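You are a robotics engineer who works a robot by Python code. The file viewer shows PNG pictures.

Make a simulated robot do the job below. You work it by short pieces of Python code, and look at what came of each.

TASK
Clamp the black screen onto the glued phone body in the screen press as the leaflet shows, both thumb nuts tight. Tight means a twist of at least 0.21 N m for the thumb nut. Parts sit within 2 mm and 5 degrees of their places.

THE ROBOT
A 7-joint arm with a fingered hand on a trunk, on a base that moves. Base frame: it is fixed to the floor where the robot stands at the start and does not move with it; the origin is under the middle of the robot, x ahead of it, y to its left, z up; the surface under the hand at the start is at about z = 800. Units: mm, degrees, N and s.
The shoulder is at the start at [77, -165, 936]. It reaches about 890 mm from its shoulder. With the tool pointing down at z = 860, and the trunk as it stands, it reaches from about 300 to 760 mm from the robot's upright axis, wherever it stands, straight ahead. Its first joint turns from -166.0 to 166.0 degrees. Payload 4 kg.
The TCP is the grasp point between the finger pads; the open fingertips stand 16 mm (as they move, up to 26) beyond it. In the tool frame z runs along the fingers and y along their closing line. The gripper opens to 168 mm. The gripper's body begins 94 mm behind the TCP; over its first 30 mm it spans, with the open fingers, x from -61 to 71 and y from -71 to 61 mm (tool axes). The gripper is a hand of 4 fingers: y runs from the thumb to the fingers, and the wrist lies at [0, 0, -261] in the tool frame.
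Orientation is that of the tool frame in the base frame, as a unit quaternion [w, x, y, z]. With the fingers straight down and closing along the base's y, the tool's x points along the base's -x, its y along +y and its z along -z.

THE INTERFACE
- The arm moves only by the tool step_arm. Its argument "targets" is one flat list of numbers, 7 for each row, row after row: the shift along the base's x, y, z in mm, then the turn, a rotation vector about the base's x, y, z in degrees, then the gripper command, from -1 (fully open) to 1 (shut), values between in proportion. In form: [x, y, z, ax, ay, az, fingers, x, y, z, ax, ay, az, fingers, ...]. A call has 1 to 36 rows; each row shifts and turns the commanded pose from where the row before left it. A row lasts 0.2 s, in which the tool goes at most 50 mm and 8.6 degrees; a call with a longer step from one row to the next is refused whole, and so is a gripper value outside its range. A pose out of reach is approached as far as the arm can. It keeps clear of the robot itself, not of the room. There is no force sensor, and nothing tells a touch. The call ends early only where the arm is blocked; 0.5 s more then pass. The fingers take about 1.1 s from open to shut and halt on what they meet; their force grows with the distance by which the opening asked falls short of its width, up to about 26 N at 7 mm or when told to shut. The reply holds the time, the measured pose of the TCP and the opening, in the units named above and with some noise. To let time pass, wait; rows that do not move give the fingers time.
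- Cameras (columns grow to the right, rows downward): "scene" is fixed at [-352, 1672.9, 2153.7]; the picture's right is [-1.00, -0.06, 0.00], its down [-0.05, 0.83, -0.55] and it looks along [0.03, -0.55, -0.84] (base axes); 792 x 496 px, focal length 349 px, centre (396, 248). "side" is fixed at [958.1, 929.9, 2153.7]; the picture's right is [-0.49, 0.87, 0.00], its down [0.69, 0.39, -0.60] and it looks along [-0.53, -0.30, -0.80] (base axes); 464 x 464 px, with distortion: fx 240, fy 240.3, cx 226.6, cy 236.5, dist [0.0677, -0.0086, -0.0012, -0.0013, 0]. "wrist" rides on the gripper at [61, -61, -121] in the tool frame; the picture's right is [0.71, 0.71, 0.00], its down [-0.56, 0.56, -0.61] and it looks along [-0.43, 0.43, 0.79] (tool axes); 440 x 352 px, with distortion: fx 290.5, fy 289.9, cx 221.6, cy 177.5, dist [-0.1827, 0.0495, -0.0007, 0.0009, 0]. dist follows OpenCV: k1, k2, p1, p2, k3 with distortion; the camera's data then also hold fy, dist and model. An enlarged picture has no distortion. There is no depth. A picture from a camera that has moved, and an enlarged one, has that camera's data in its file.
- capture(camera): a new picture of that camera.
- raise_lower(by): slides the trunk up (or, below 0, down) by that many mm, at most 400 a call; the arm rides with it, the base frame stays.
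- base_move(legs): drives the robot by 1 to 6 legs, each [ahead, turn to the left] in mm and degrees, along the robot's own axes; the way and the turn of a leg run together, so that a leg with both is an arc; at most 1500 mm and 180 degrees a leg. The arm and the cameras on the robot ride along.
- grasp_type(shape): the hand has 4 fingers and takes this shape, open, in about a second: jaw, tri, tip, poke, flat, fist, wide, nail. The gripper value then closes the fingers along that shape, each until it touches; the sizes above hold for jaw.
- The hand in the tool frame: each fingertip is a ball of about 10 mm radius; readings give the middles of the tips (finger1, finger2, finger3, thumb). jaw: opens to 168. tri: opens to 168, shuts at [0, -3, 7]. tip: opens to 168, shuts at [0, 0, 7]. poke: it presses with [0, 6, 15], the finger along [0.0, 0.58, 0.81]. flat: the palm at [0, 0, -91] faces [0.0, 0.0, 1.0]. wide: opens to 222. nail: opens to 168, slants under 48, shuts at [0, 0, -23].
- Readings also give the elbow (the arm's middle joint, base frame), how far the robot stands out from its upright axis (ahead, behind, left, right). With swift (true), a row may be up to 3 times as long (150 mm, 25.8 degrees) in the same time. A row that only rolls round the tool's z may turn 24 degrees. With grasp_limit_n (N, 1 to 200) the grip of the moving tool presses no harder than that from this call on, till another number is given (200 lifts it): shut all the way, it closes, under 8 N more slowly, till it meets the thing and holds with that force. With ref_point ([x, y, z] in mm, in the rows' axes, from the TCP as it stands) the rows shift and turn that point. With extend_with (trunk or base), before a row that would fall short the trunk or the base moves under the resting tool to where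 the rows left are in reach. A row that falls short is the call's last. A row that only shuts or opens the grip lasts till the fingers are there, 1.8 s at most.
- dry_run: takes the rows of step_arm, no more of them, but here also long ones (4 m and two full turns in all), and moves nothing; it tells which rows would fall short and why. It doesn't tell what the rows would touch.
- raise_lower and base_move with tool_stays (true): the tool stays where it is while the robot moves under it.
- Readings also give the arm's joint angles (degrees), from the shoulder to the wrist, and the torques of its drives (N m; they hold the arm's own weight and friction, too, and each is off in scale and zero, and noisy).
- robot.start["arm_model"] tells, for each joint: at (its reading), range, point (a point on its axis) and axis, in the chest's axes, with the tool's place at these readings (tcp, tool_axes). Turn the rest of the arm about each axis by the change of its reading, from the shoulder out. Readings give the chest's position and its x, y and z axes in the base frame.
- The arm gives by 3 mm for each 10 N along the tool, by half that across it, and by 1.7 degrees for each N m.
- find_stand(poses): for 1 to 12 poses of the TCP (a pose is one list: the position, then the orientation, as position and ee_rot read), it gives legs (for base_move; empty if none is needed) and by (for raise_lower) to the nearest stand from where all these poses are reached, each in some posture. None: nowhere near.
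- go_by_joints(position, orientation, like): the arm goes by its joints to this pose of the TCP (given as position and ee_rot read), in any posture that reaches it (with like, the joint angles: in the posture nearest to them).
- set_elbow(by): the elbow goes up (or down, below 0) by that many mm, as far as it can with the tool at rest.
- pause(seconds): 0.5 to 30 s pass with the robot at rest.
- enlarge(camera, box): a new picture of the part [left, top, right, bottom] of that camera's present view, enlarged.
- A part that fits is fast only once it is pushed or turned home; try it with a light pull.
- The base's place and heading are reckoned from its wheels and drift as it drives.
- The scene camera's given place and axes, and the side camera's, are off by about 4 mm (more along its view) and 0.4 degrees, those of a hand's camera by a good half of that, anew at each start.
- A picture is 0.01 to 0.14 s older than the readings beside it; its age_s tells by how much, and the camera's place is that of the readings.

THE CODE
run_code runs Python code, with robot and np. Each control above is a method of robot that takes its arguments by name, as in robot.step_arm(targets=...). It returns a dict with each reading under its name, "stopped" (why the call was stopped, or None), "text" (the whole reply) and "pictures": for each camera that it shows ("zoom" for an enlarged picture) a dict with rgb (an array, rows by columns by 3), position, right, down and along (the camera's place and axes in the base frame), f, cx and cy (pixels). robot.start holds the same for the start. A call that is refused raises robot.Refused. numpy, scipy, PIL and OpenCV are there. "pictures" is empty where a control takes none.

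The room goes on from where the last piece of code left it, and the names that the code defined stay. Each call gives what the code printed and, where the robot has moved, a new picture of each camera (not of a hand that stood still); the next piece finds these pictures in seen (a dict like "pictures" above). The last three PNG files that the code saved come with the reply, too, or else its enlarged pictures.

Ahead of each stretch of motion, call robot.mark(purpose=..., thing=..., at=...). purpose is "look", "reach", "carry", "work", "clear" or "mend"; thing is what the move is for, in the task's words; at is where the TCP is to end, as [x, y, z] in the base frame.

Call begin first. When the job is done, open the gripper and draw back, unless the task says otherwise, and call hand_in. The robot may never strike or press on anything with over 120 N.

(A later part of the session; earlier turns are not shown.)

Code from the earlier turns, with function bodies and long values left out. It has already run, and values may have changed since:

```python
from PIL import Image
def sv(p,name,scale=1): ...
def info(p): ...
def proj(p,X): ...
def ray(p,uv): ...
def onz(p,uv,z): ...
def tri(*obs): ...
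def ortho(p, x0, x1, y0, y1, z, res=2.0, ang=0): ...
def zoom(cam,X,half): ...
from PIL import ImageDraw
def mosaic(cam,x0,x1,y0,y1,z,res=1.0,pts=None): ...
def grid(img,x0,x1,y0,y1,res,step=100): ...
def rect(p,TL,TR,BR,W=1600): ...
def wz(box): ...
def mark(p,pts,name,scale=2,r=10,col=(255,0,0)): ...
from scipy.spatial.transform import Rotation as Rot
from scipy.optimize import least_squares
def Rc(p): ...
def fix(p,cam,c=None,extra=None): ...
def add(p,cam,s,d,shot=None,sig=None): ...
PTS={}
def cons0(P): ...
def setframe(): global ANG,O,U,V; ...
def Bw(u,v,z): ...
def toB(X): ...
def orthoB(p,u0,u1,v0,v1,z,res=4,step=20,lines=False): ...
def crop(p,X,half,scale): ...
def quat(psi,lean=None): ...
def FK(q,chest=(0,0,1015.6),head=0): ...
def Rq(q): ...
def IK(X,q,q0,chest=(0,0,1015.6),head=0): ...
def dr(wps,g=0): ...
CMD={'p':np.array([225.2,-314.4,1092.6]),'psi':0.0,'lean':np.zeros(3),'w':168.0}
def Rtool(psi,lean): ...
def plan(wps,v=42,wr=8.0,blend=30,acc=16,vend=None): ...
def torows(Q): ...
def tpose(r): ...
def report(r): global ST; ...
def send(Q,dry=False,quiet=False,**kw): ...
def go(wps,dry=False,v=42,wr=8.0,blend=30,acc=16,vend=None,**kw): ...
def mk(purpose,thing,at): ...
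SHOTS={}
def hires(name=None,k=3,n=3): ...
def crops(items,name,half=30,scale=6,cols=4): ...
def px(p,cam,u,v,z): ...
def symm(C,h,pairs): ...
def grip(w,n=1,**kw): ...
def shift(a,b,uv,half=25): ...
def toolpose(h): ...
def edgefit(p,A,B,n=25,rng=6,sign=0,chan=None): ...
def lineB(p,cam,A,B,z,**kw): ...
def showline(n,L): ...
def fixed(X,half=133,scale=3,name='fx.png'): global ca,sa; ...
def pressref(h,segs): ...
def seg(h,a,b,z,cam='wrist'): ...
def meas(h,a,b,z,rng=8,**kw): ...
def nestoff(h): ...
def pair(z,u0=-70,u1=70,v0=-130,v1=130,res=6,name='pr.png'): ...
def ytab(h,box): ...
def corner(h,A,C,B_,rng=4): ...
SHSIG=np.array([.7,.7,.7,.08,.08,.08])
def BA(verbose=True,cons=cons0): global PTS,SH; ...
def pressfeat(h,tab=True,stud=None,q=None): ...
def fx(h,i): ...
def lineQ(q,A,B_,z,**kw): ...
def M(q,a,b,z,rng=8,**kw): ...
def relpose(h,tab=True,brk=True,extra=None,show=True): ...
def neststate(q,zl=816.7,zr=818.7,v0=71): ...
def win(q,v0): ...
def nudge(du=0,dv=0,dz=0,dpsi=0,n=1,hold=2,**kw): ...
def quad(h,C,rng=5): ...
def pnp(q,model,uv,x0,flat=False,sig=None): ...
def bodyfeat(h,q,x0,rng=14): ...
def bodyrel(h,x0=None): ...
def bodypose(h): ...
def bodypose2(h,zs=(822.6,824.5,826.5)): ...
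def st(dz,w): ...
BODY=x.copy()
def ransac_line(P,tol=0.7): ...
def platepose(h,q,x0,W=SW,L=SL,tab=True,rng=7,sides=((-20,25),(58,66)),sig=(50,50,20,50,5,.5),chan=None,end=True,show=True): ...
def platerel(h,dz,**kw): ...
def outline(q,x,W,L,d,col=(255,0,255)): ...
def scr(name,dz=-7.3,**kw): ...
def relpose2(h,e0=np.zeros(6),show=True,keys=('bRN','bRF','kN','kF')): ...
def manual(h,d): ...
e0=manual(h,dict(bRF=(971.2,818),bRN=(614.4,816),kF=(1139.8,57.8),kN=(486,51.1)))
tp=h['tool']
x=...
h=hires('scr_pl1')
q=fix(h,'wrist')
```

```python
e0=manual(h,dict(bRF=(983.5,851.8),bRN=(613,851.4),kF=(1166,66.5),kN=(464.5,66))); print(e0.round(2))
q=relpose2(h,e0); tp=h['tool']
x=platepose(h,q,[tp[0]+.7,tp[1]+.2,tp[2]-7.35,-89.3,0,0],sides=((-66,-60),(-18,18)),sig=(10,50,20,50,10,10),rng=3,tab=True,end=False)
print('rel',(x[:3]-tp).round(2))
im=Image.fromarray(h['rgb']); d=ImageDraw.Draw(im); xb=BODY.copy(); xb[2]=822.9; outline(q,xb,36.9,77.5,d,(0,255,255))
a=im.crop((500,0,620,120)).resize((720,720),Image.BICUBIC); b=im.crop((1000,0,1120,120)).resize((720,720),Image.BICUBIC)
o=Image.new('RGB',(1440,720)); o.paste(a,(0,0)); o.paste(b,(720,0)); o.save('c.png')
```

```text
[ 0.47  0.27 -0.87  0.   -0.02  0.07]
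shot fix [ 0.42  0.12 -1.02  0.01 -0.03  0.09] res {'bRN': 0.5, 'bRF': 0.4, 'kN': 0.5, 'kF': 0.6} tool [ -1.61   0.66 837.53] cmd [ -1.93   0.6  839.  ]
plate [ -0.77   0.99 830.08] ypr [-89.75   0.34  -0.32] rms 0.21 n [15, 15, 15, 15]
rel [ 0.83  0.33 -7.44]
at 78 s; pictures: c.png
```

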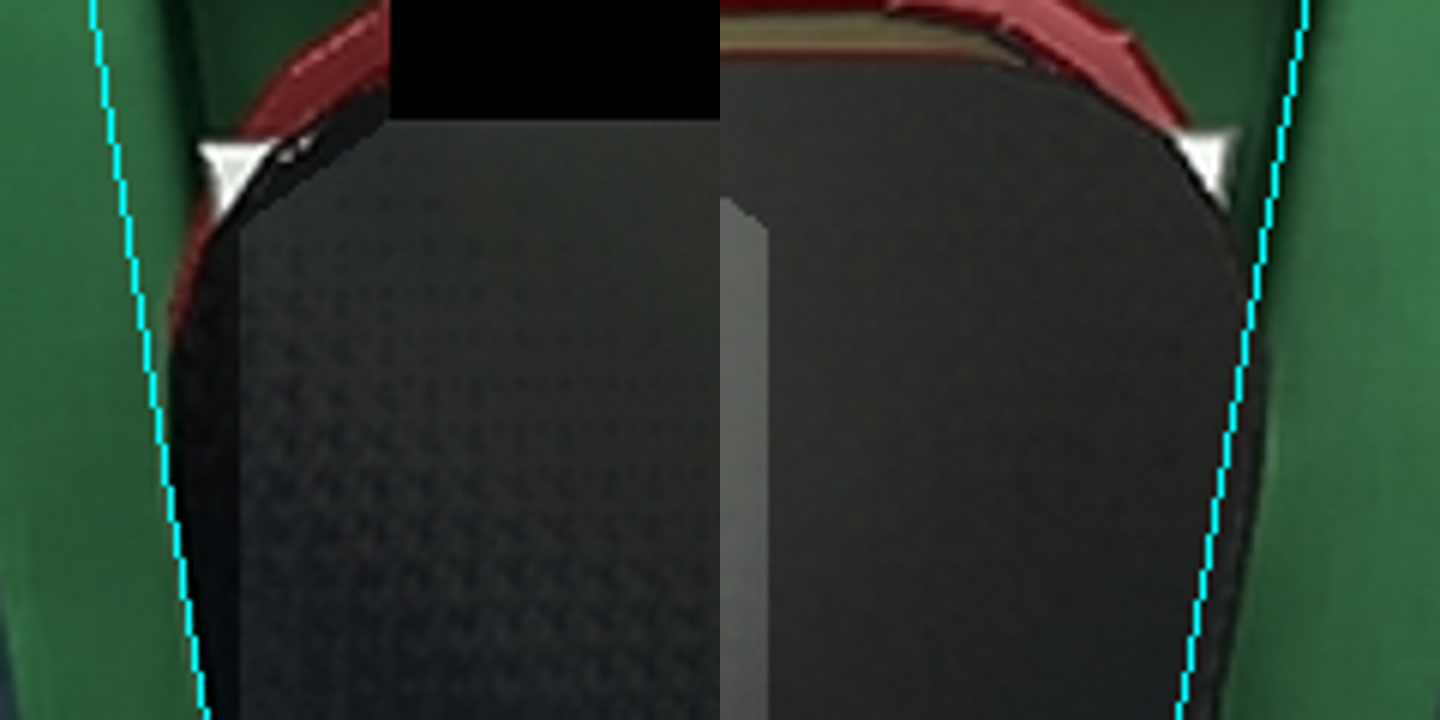

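```python
nudge(dv=-0.2,dz=-0.4,dpsi=0.2,n=1,hold=1)
hp=h; h=hires('scr_pl2')
def track(hp,h):
    d={}
    for k,uv in hp['feat'].items(): d[k]=np.array(uv)+shift(hp,h,np.array(uv)+[0,0] if uv[1]>45 else (uv[0],45),half=22)
    return manual(h,d)
q=relpose2(h,track(hp,h)); tp=h['tool']
x=platepose(h,q,[tp[0]+.7,tp[1]+.2,tp[2]-7.35,-89.5,0,0],sides=((-66,-60),(-18,18)),sig=(10,50,20,50,10,10),rng=3,tab=True,end=False)
print('rel',(x[:3]-tp).round(2)); sv(h,'h.png',.6)
```

```text
t 78.4 stop None | B [ -1.    0.5 838.5] err [ 0.9  0.1 -0.1] psi -156.23 / -156.16 lean [ 0.31  0.18 -0.  ] w 101.3
  q [36.1, -71.4, -0.7, 136.4, -0.4, 44.3, 101.7] tau [-0.06, -0.1, -7.37, -5.3, 0.01, 0.03, 0.0] chest [-1.3, 1.4, 1016.5]
  tips [[60.6, -0.6, 7.1], [0.5, 61.2, 6.7], [-58.5, 0.5, 7.0], [0.1, -60.6, 7.8]]
shot fix [ 0.5   0.23 -0.98  0.01 -0.01  0.1 ] res {'bRN': 0.5, 'bRF': 0.3, 'kN': 0.3, 'kF': 0.6} tool [ -1.6    0.81 837.43] cmd [ -1.93   0.4  838.6 ]
plate [ -0.77   1.13 829.98] ypr [-89.73   0.42  -0.21] rms 0.2 n [15, 15, 15, 15]
rel [ 0.83  0.32 -7.45]
at 78 s; pictures: scene, wrist, side, h.png
```

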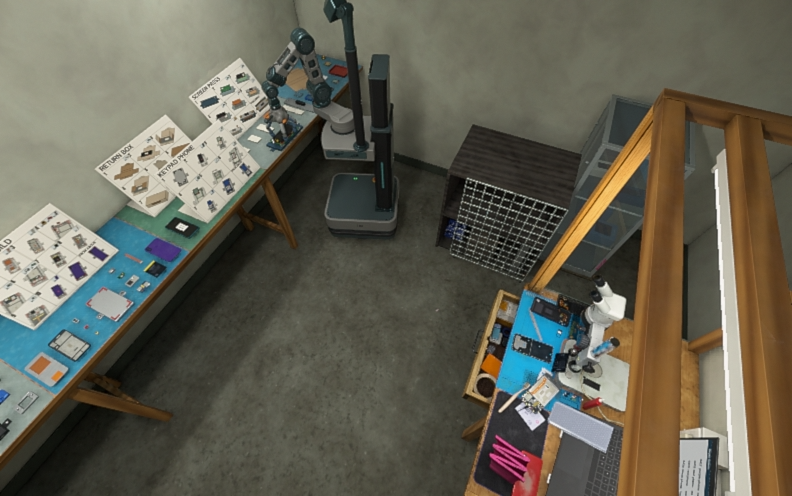

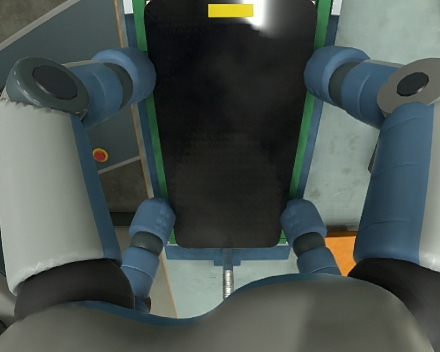

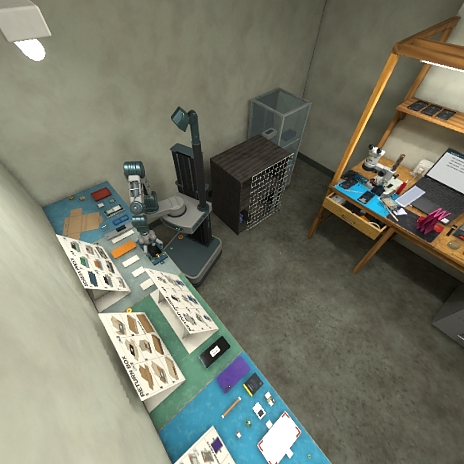

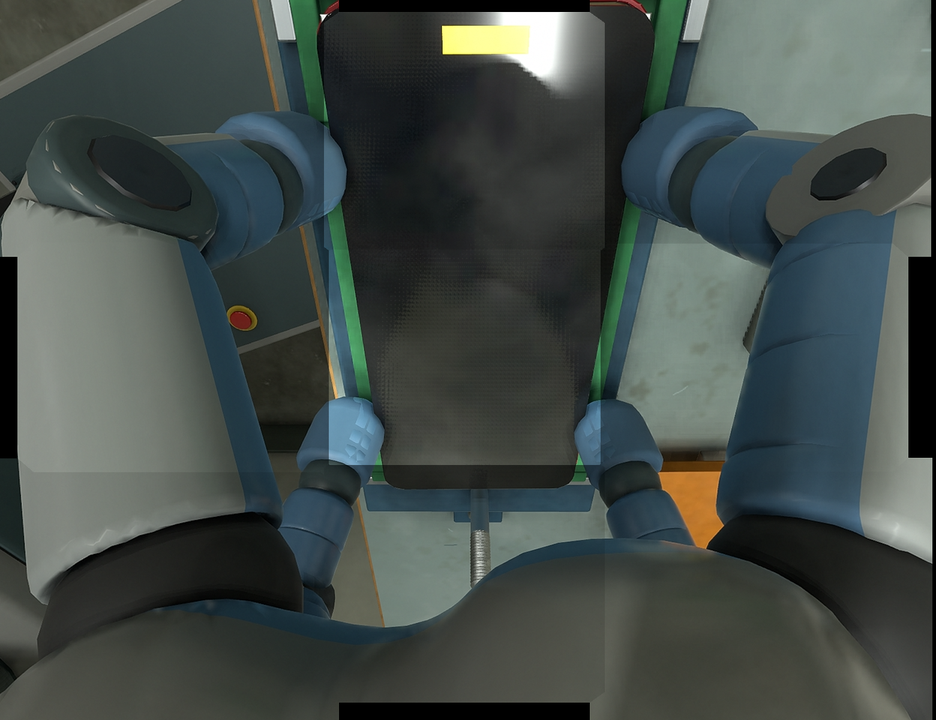

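```python
nudge(dv=-0.5,dpsi=0.2,n=1,hold=1)
hp=h; h=hires('scr_pl3')
q=relpose2(h,track(hp,h)); tp=h['tool']
x=platepose(h,q,[tp[0]+.7,tp[1]+.2,tp[2]-7.35,-89.5,0,0],sides=((-66,-60),(-18,18)),sig=(10,50,20,50,10,10),rng=3,tab=True,end=False)
print('rel',(x[:3]-tp).round(2)); sv(h,'h.png',.6)
```

```text
t 78.9 stop None | B [ -1.    0.5 838.4] err [ 0.9  0.6 -0.2] psi -155.65 / -155.96 lean [0.22 0.05 0.  ] w 101.3
  q [36.1, -71.4, -0.7, 136.4, -0.4, 44.3, 101.3] tau [0.22, -0.33, -7.19, -5.18, 0.03, -0.01, -0.07] chest [-1.3, 1.4, 1016.5]
  tips [[60.6, -0.6, 7.1], [0.5, 61.2, 6.7], [-58.5, 0.5, 7.0], [0.1, -60.6, 7.8]]
shot fix [ 0.79 -0.18 -0.36 -0.03 -0.02  0.01] res {'bRN': 0.2, 'bRF': 0.5, 'kN': 0.3, 'kF': 0.3} tool [ -1.58   0.86 837.19] cmd [ -1.93  -0.1  838.6 ]
plate [ -0.86   1.13 829.81] ypr [-89.29   0.51  -0.03] rms 0.28 n [15, 15, 9, 15]
rel [ 0.72  0.27 -7.38]
at 79 s; pictures: scene, wrist, side, h.png
```

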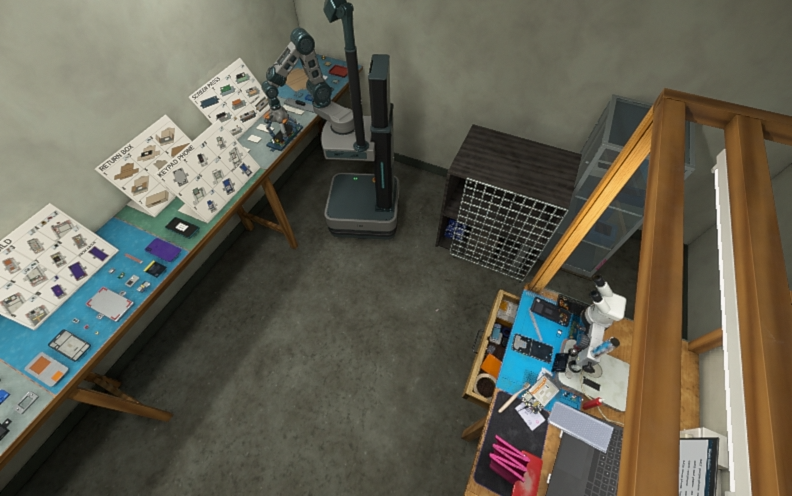

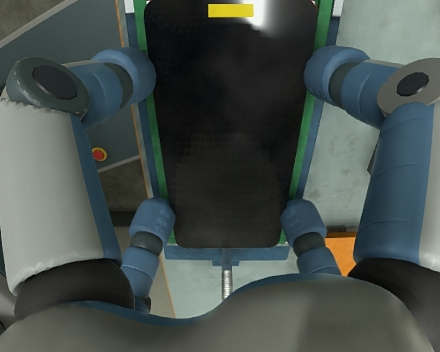

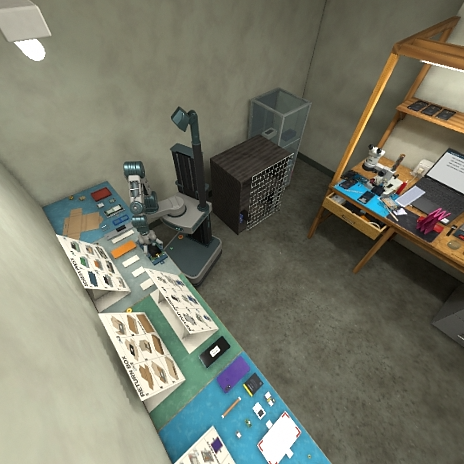

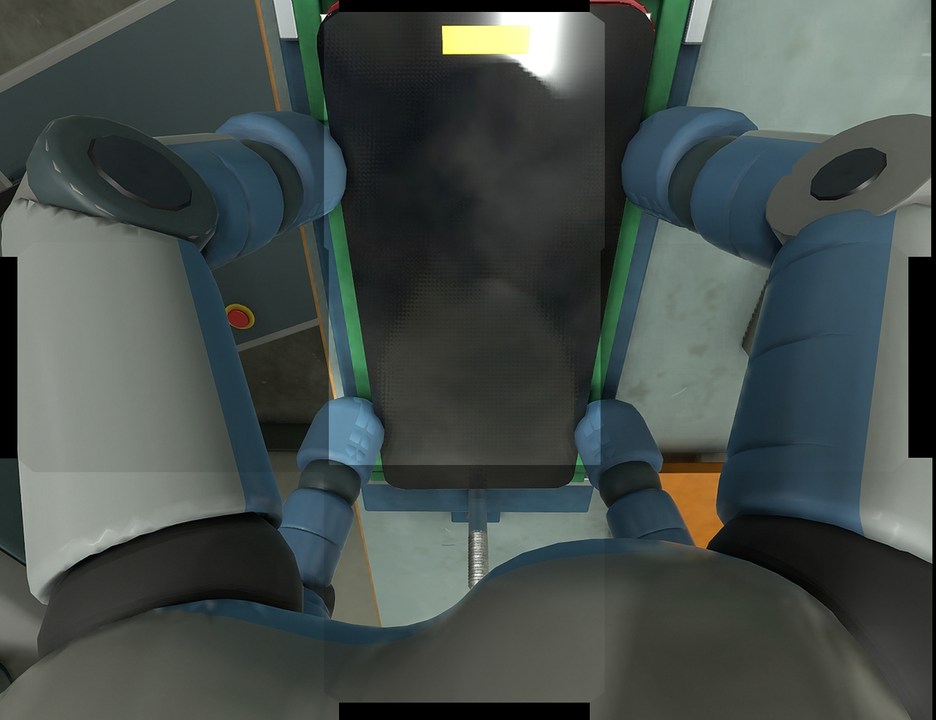

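```python
nudge(dv=-0.4,dpsi=-0.05,n=1,hold=1,quiet=True)
grip(108,n=2)
hp=h; h=hires('scr_pl4')
q=relpose2(h,track(hp,h)); tp=h['tool']; sv(h,'h.png')
try:
    x=platepose(h,q,[-.8,.75,823.7,-89.5,0,0],sides=((-66,-60),(-18,18)),sig=(10,50,20,50,10,10),rng=3,tab=True,end=False)
except Exception as e: print(e)
fixed(Bw(0,0,830))
```

```text
t 80.4 stop None | B [ -0.6  -0.5 838.1] err [ 1.3  0.  -0.5] psi -155.65 / -156.01 lean [0.22 0.05 0.  ] w 107.9
  q [36.3, -71.4, -0.7, 136.4, -0.4, 44.3, 101.1] tau [-0.12, -0.06, -7.47, -5.36, -0.02, -0.01, -0.03] chest [-1.3, 1.4, 1016.5]
  tips [[63.8, 0.6, 7.5], [0.4, 63.5, 6.9], [-63.5, 0.3, 7.3], [0.0, -63.6, 7.8]]
shot fix [-0.16 -0.19 -1.09  0.01 -0.01 -0.06] res {'bRN': 0.2, 'bRF': 0.3, 'kN': 0.2, 'kF': 0.2} tool [ -1.03  -0.12 837.19] cmd [ -1.93  -0.5  838.6 ]
plate [ -0.83  -1.14 824.91] ypr [-89.41  -0.09   1.08] rms 0.5 n [14, 14, 15, 15]
at 80 s; pictures: scene, wrist, side, h.png, fx.png
```

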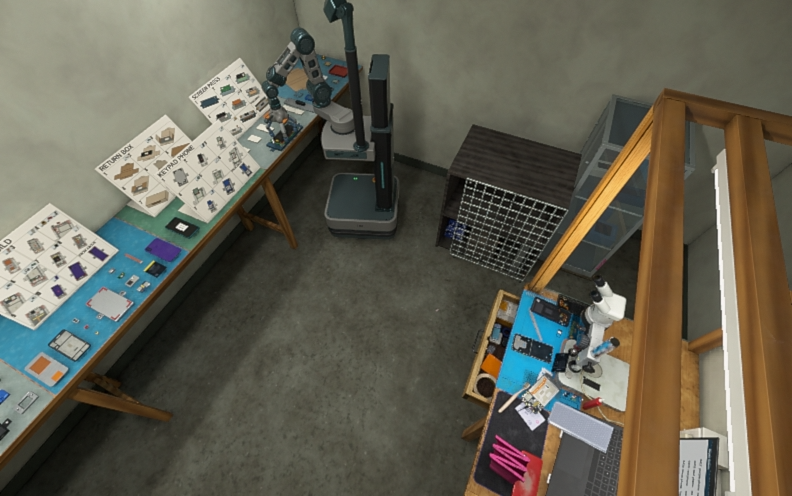

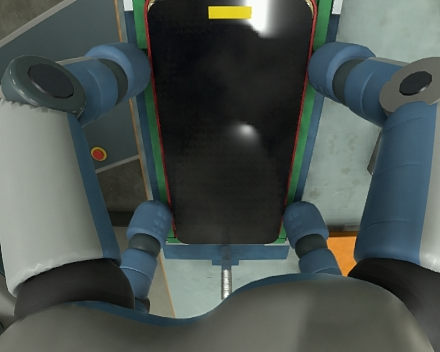

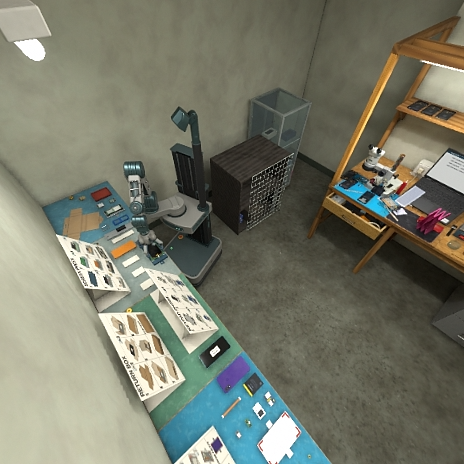

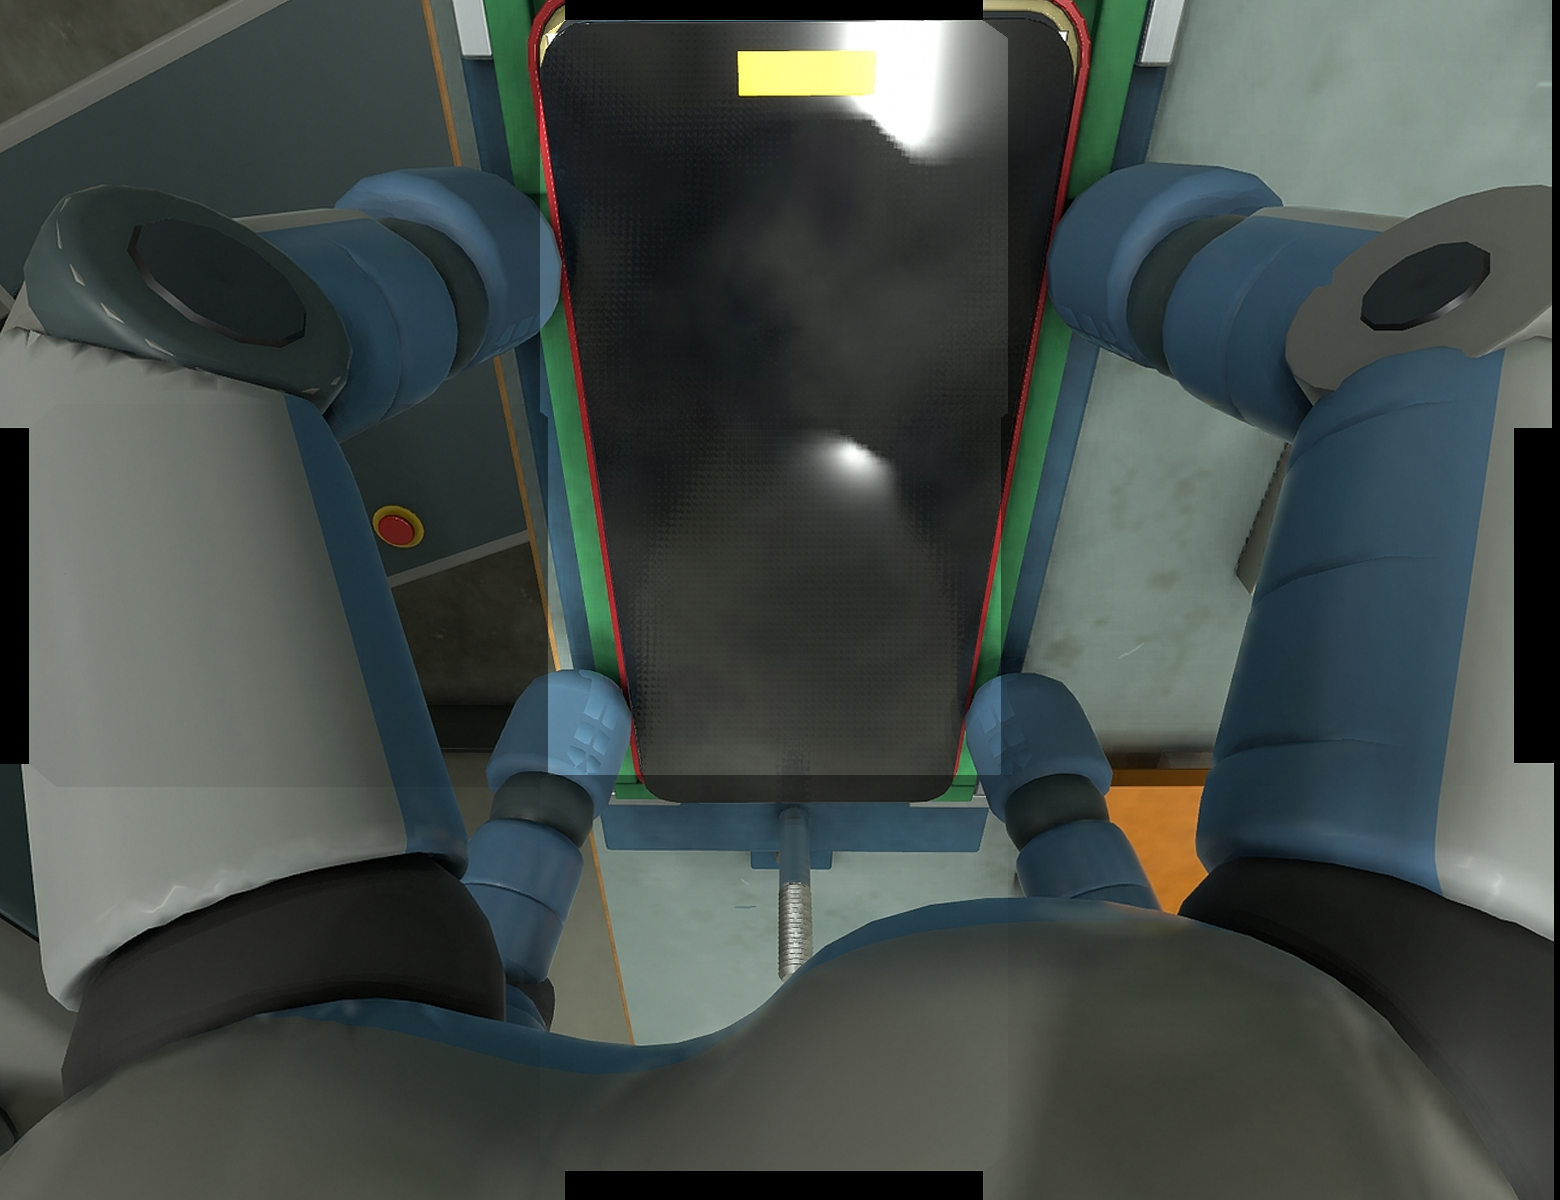

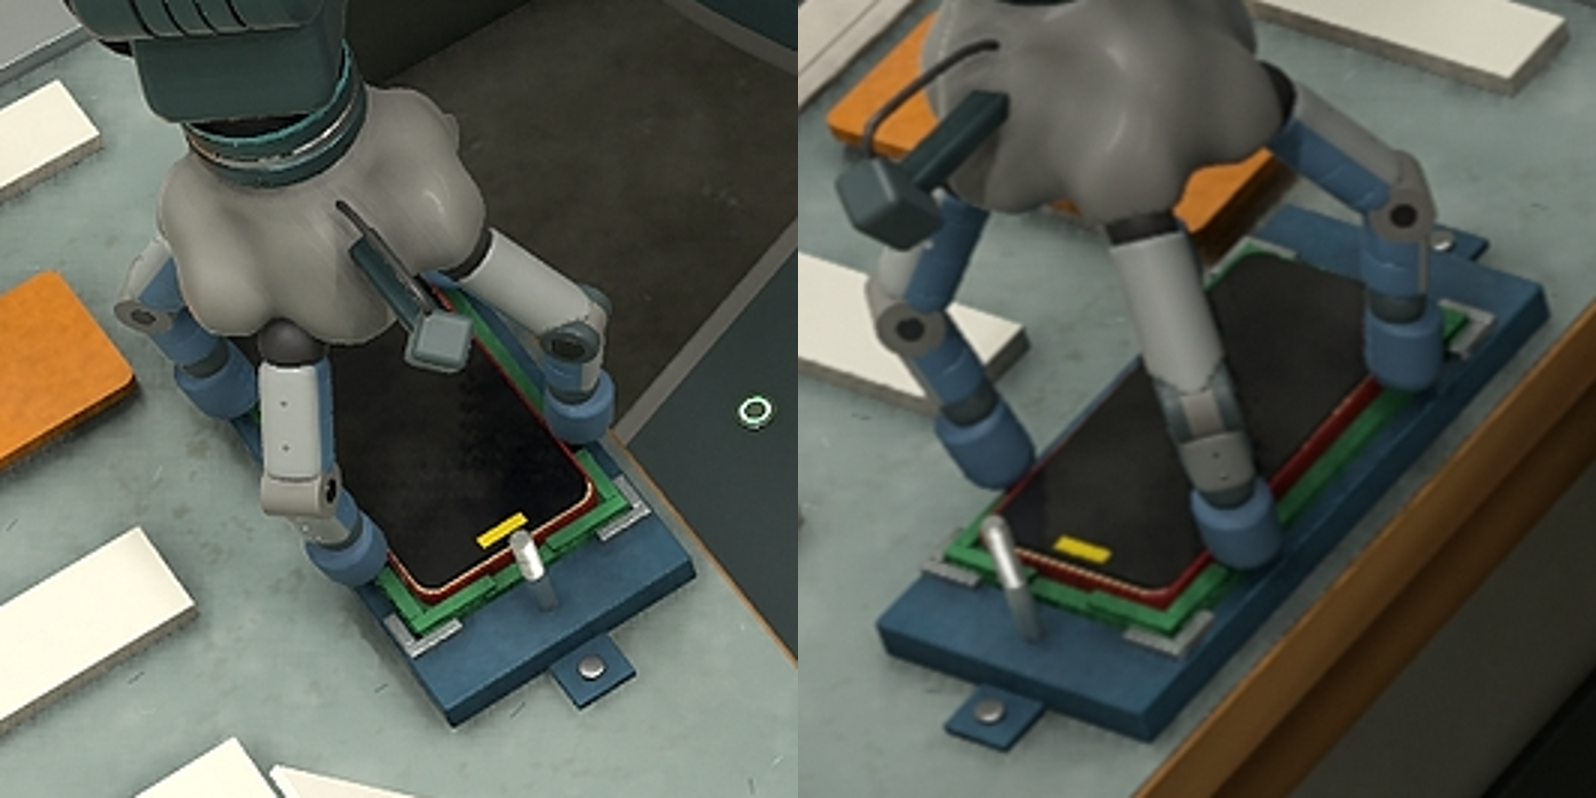

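```python
def wzX(q,X,half=22):
    """enlarged wrist picture about the point X; the camera pose is that of q"""
    p0=seen['wrist']; qq=dict(p0); qq.update({k:q[k] for k in('position','right','down','along')}); u,v=proj(qq,X)[0]
    l=np.clip(u-half*1.25,0,440-2.5*half); t=np.clip(v-half,0,352-2*half)
    p=dict(wz([l,t,l+2.5*half,t+2*half])); p.update({k:q[k] for k in('position','right','down','along')}); return p
def sheet(ps,name,cols=2,scale=1.8):
    w,hh=int(440*scale),int(352*scale); o=Image.new('RGB',(w*cols,hh*((len(ps)+cols-1)//cols)))
    for i,p in enumerate(ps): o.paste((p if isinstance(p,Image.Image) else Image.fromarray(p['rgb'])).resize((w,hh),Image.BICUBIC),(w*(i%cols),hh*(i//cols)))
    o.save(name)
ps=[wzX(q,Bw(a,b,823),20) for a,b in[(-33,70),(31,70),(-33,-72),(31,-72)]]
sheet(ps,'c.png')
```

```text
at 80 s; pictures: c.png
```

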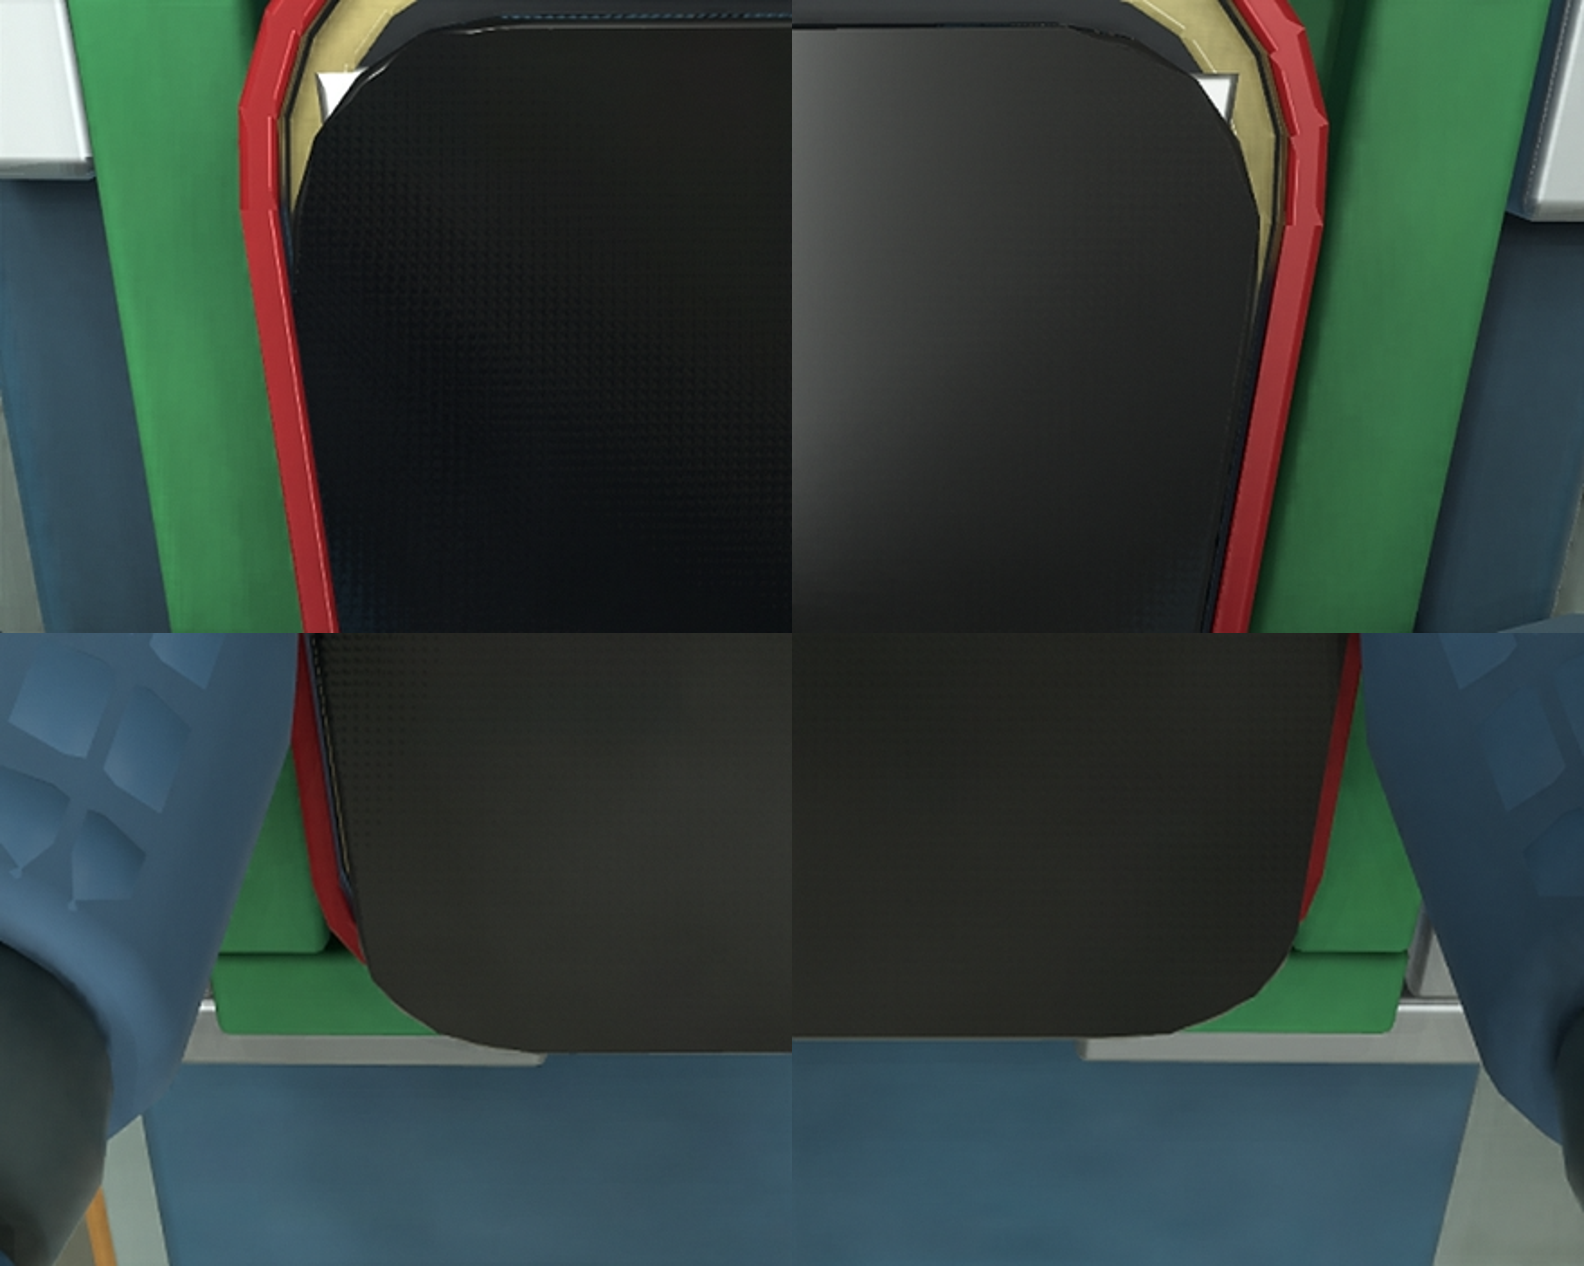

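```python
def W3(x,m):
    B_=np.atleast_2d(m)@Rot.from_euler('ZYX',x[3:],degrees=True).as_matrix().T+x[:3]; return O+B_[:,:1]*U+B_[:,1:2]*V+B_[:,2:]*[0,0,1]
def scrfit(h,q,x0,ps=None):
    x=np.array(x0,float)
    TM=np.array([[-72.5,-9,0],[-72.5,9,0],[-67.5,9,0],[-67.5,-9,0]]); uv=proj(q,W3(x,TM)); cx,cy=uv.mean(0).astype(int)
    pt=wzX(q,W3(x,[-70,0,0])[0],28); uv=proj(pt,W3(x,TM)); c=ytab(pt,(0,0,440,352)); T=quad(pt,uv-uv.mean(0)+c,5)
    return pt,T
pt,T=scrfit(h,q,x); print(T.round(1))
for z in (823.5,824,824.5,825): 
    P=np.array([toB(onz(pt,t,z)) for t in T]); print(z,P.mean(0).round(2),np.linalg.norm(P[1]-P[0]).round(2),np.linalg.norm(P[2]-P[3]).round(2),np.linalg.norm(P[1]-P[2]).round(2))
# reference: the same measure while it was held
hh=SHOTS['scr_pl3']; qq=hh['q']; 
for (h_,q_,z) in [(hh,qq,829.81+0.6),(h,q,824)]:
    c=ytab(h_,(680,22,930,130)); Tq=quad(h_,np.array([[-70,-23],[70,-23],[69,23],[-69,23]])+c,5); P=np.array([toB(onz(q_,t,z)) for t in Tq]); print(z,P.mean(0).round(2),np.linalg.norm(P[1]-P[0]).round(2),np.linalg.norm(P[2]-P[3]).round(2),np.linalg.norm(P[1]-P[2]).round(2))
# far end and width there
pix=lambda i,x_,y_: (x_/1.8-440*(i%2), y_/1.8-352*(i//2))
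for z in (823.7,824.5,825.2,826,827):
    a=toB(onz(ps[2],pix(2,700,1052),z)); b=toB(onz(ps[3],pix(3,900,1038),z)); c=toB(onz(ps[2],pix(2,362,935),z)); d_=toB(onz(ps[3],pix(3,1301,920),z))
    e_=toB(onz(ps[0],pix(0,600,29),z)); f_=toB(onz(ps[1],pix(1,900,28),z)); g=toB(onz(ps[0],pix(0,296,250),z)); i_=toB(onz(ps[1],pix(1,1260,225),z))
    print(z,'far end v',a[1].round(2),b[1].round(2),'far width',c[0].round(2),d_[0].round(2),(d_[0]-c[0]).round(2),'| near end v',e_[1].round(2),f_[1].round(2),'width',g[0].round(2),i_[0].round(2),(i_[0]-g[0]).round(2))
print('body outer at rim',[toB(onz(ps[i],pix(i,*uv),822.9)).round(2) for i,uv in[(0,(243,210)),(1,(1322,226)),(2,(314,880)),(3,(1322,880))]])
pair(823.5,-60,60,-110,110,res=7)
```

```text
[[ 96.2  44.8]
 [342.4  43.6]
 [338.4 122.4]
 [ 98.2 123.3]]
823.5 [ -1.54  68.74 823.5 ] 17.94 17.97 5.01
824 [ -1.55  68.8  824.  ] 17.87 17.9 4.99
824.5 [ -1.57  68.85 824.5 ] 17.8 17.84 4.97
825 [ -1.58  68.91 825.  ] 17.73 17.77 4.95
830.41 [ -1.75  71.12 830.41] 17.84 17.93 5.02
824 [ -1.56  68.77 824.  ] 17.9 17.83 5.01
823.7 far end v -78.59 -78.04 far width -34.61 36.04 70.65 | near end v 73.96 74.91 width -36.39 33.32 69.71
824.5 far end v -77.61 -77.07 far width -34.44 35.79 70.22 | near end v 74.02 74.97 width -36.2 33.09 69.29
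825.2 far end v -76.75 -76.21 far width -34.28 35.57 69.85 | near end v 74.07 75.01 width -36.04 32.89 68.92
826 far end v -75.77 -75.24 far width -34.1 35.32 69.42 | near end v 74.13 75.07 width -35.85 32.65 68.5
827 far end v -74.54 -74.01 far width -33.88 35.01 68.89 | near end v 74.2 75.13 width -35.61 32.36 67.98
body outer at rim [array([-38.08,  69.  , 822.9 ]), array([ 35.55,  69.73, 822.9 ]), array([-36.65, -67.78, 822.9 ]), array([ 36.88, -67.75, 822.9 ])]
at 80 s; pictures: pr.png
```

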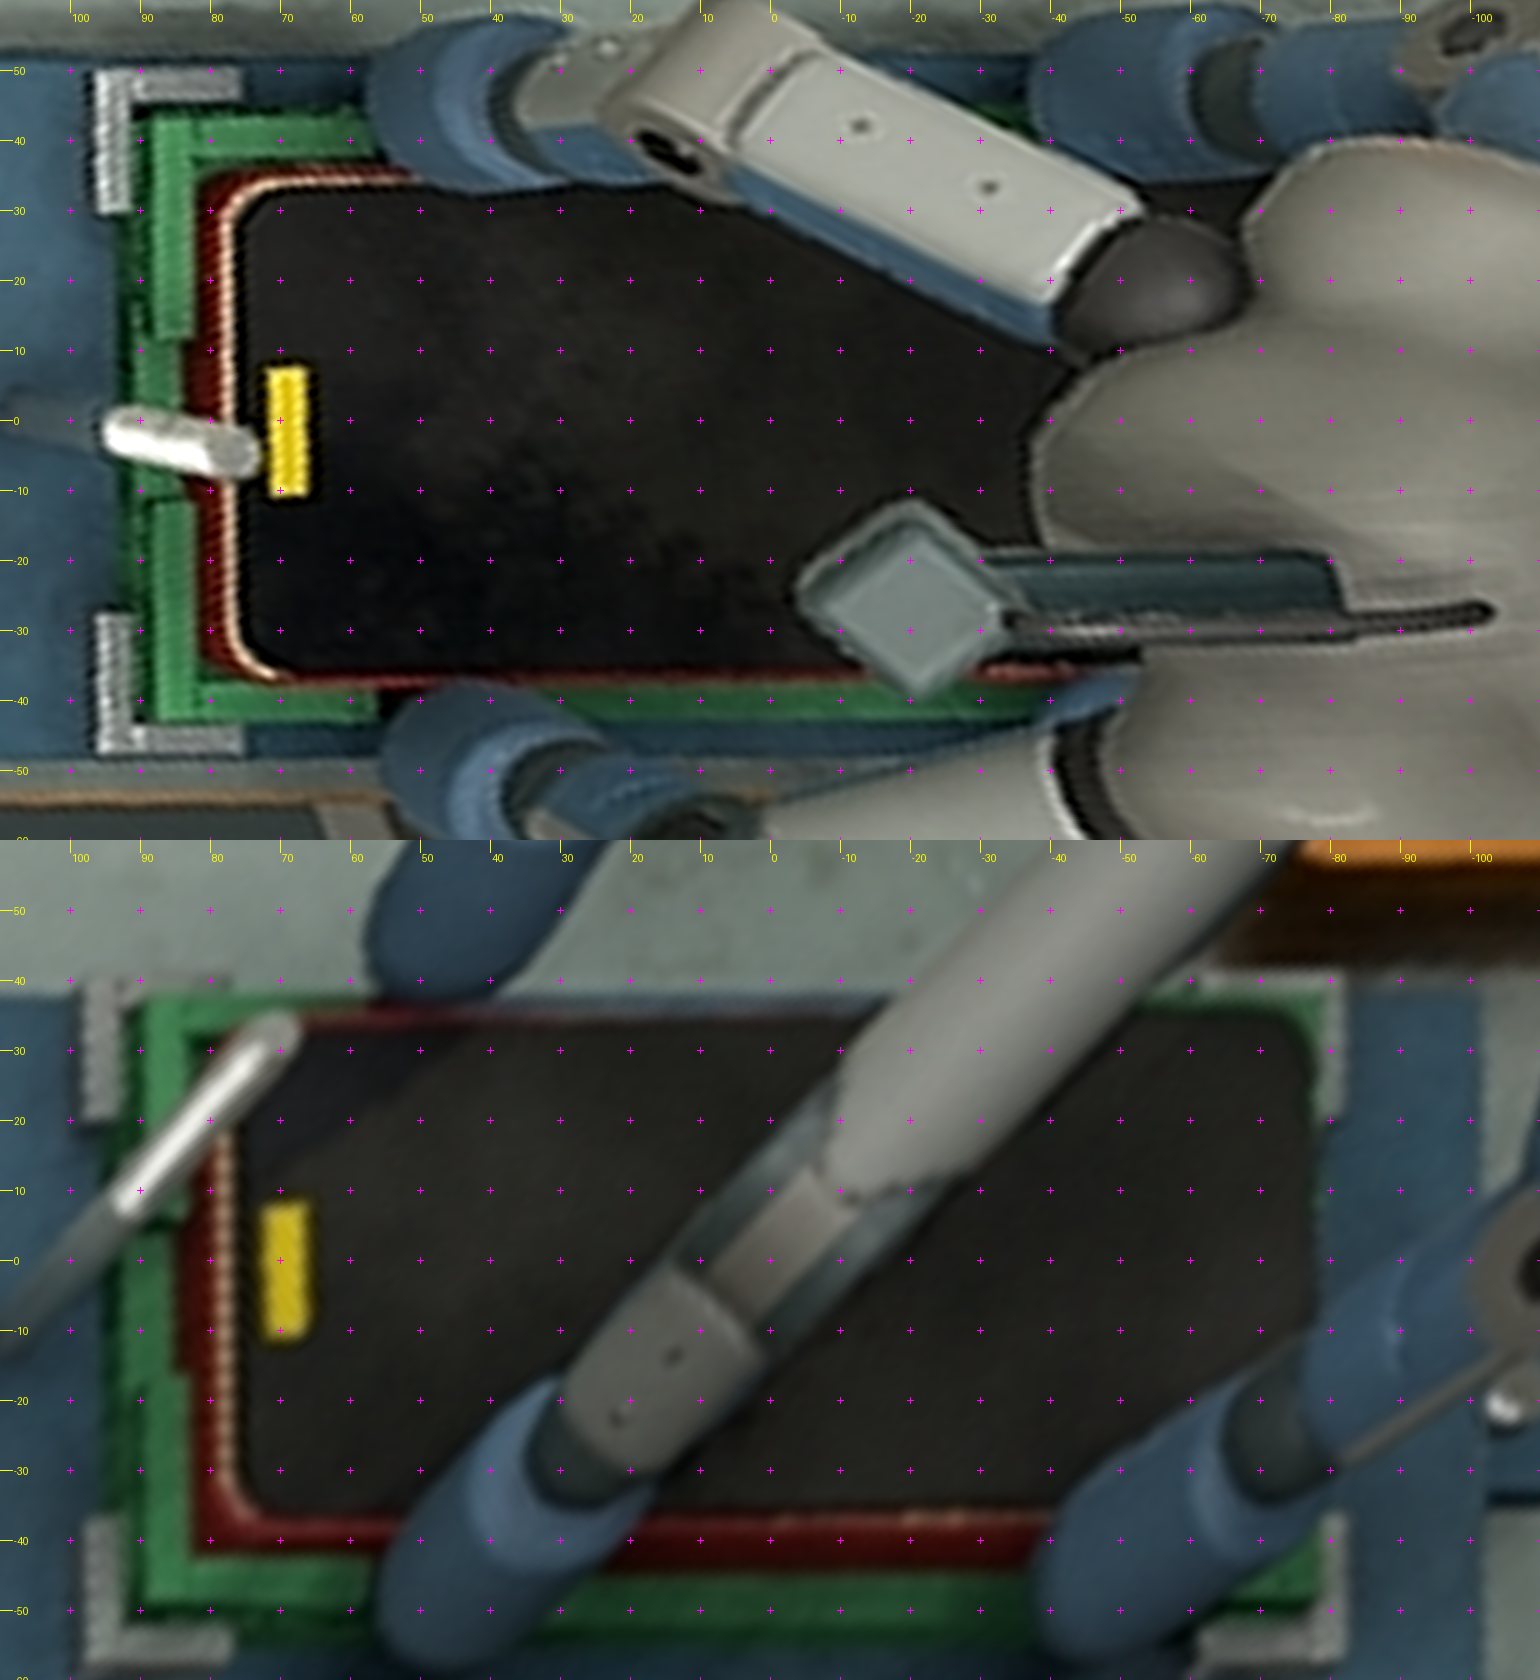

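```python
b=toB(CMD['p']); T=Bw(b[0],b[1]-0.5,843.9)
mk('mend','black screen',T)
r=go([dict(p=Bw(b[0],b[1],848),blend=1),dict(p=Bw(b[0],b[1]-2,849),w=60,blend=1)],v=16,acc=8,vend=8,grasp_limit_n=10,quiet=True)
r=go([dict(p=T)],v=2.5,acc=2.5,vend=1.5)
hp=h; h=hires('scr_sl0'); sv(h,'h.png')
q=fix(h,'wrist'); crops([(h,np.clip(proj(q,PTS[k])[0],-100,2000),k) for k in PTS if k in('kN','kF','bRN','bRF','studR')],'c.png',half=30,scale=5,cols=5)
```

```text
t 83.3 stop None | B [ -0.1  -3.2 844.7] err [ 1.8 -2.2  0.8] psi -155.65 / -156.01 lean [0.09 0.14 0.  ] w 60.4
  q [36.4, -71.2, -1.7, 136.2, -0.3, 45.6, 100.8] tau [-0.63, 0.12, -6.36, -5.26, 0.06, -0.14, -0.09] chest [-1.6, 1.3, 1016.6]
  tips [[38.1, -0.2, 6.7], [-0.1, 39.2, 6.0], [-39.1, 0.2, 5.7], [0.0, -38.7, 6.2]]
at 83 s; pictures: scene, wrist, side, h.png, c.png
```

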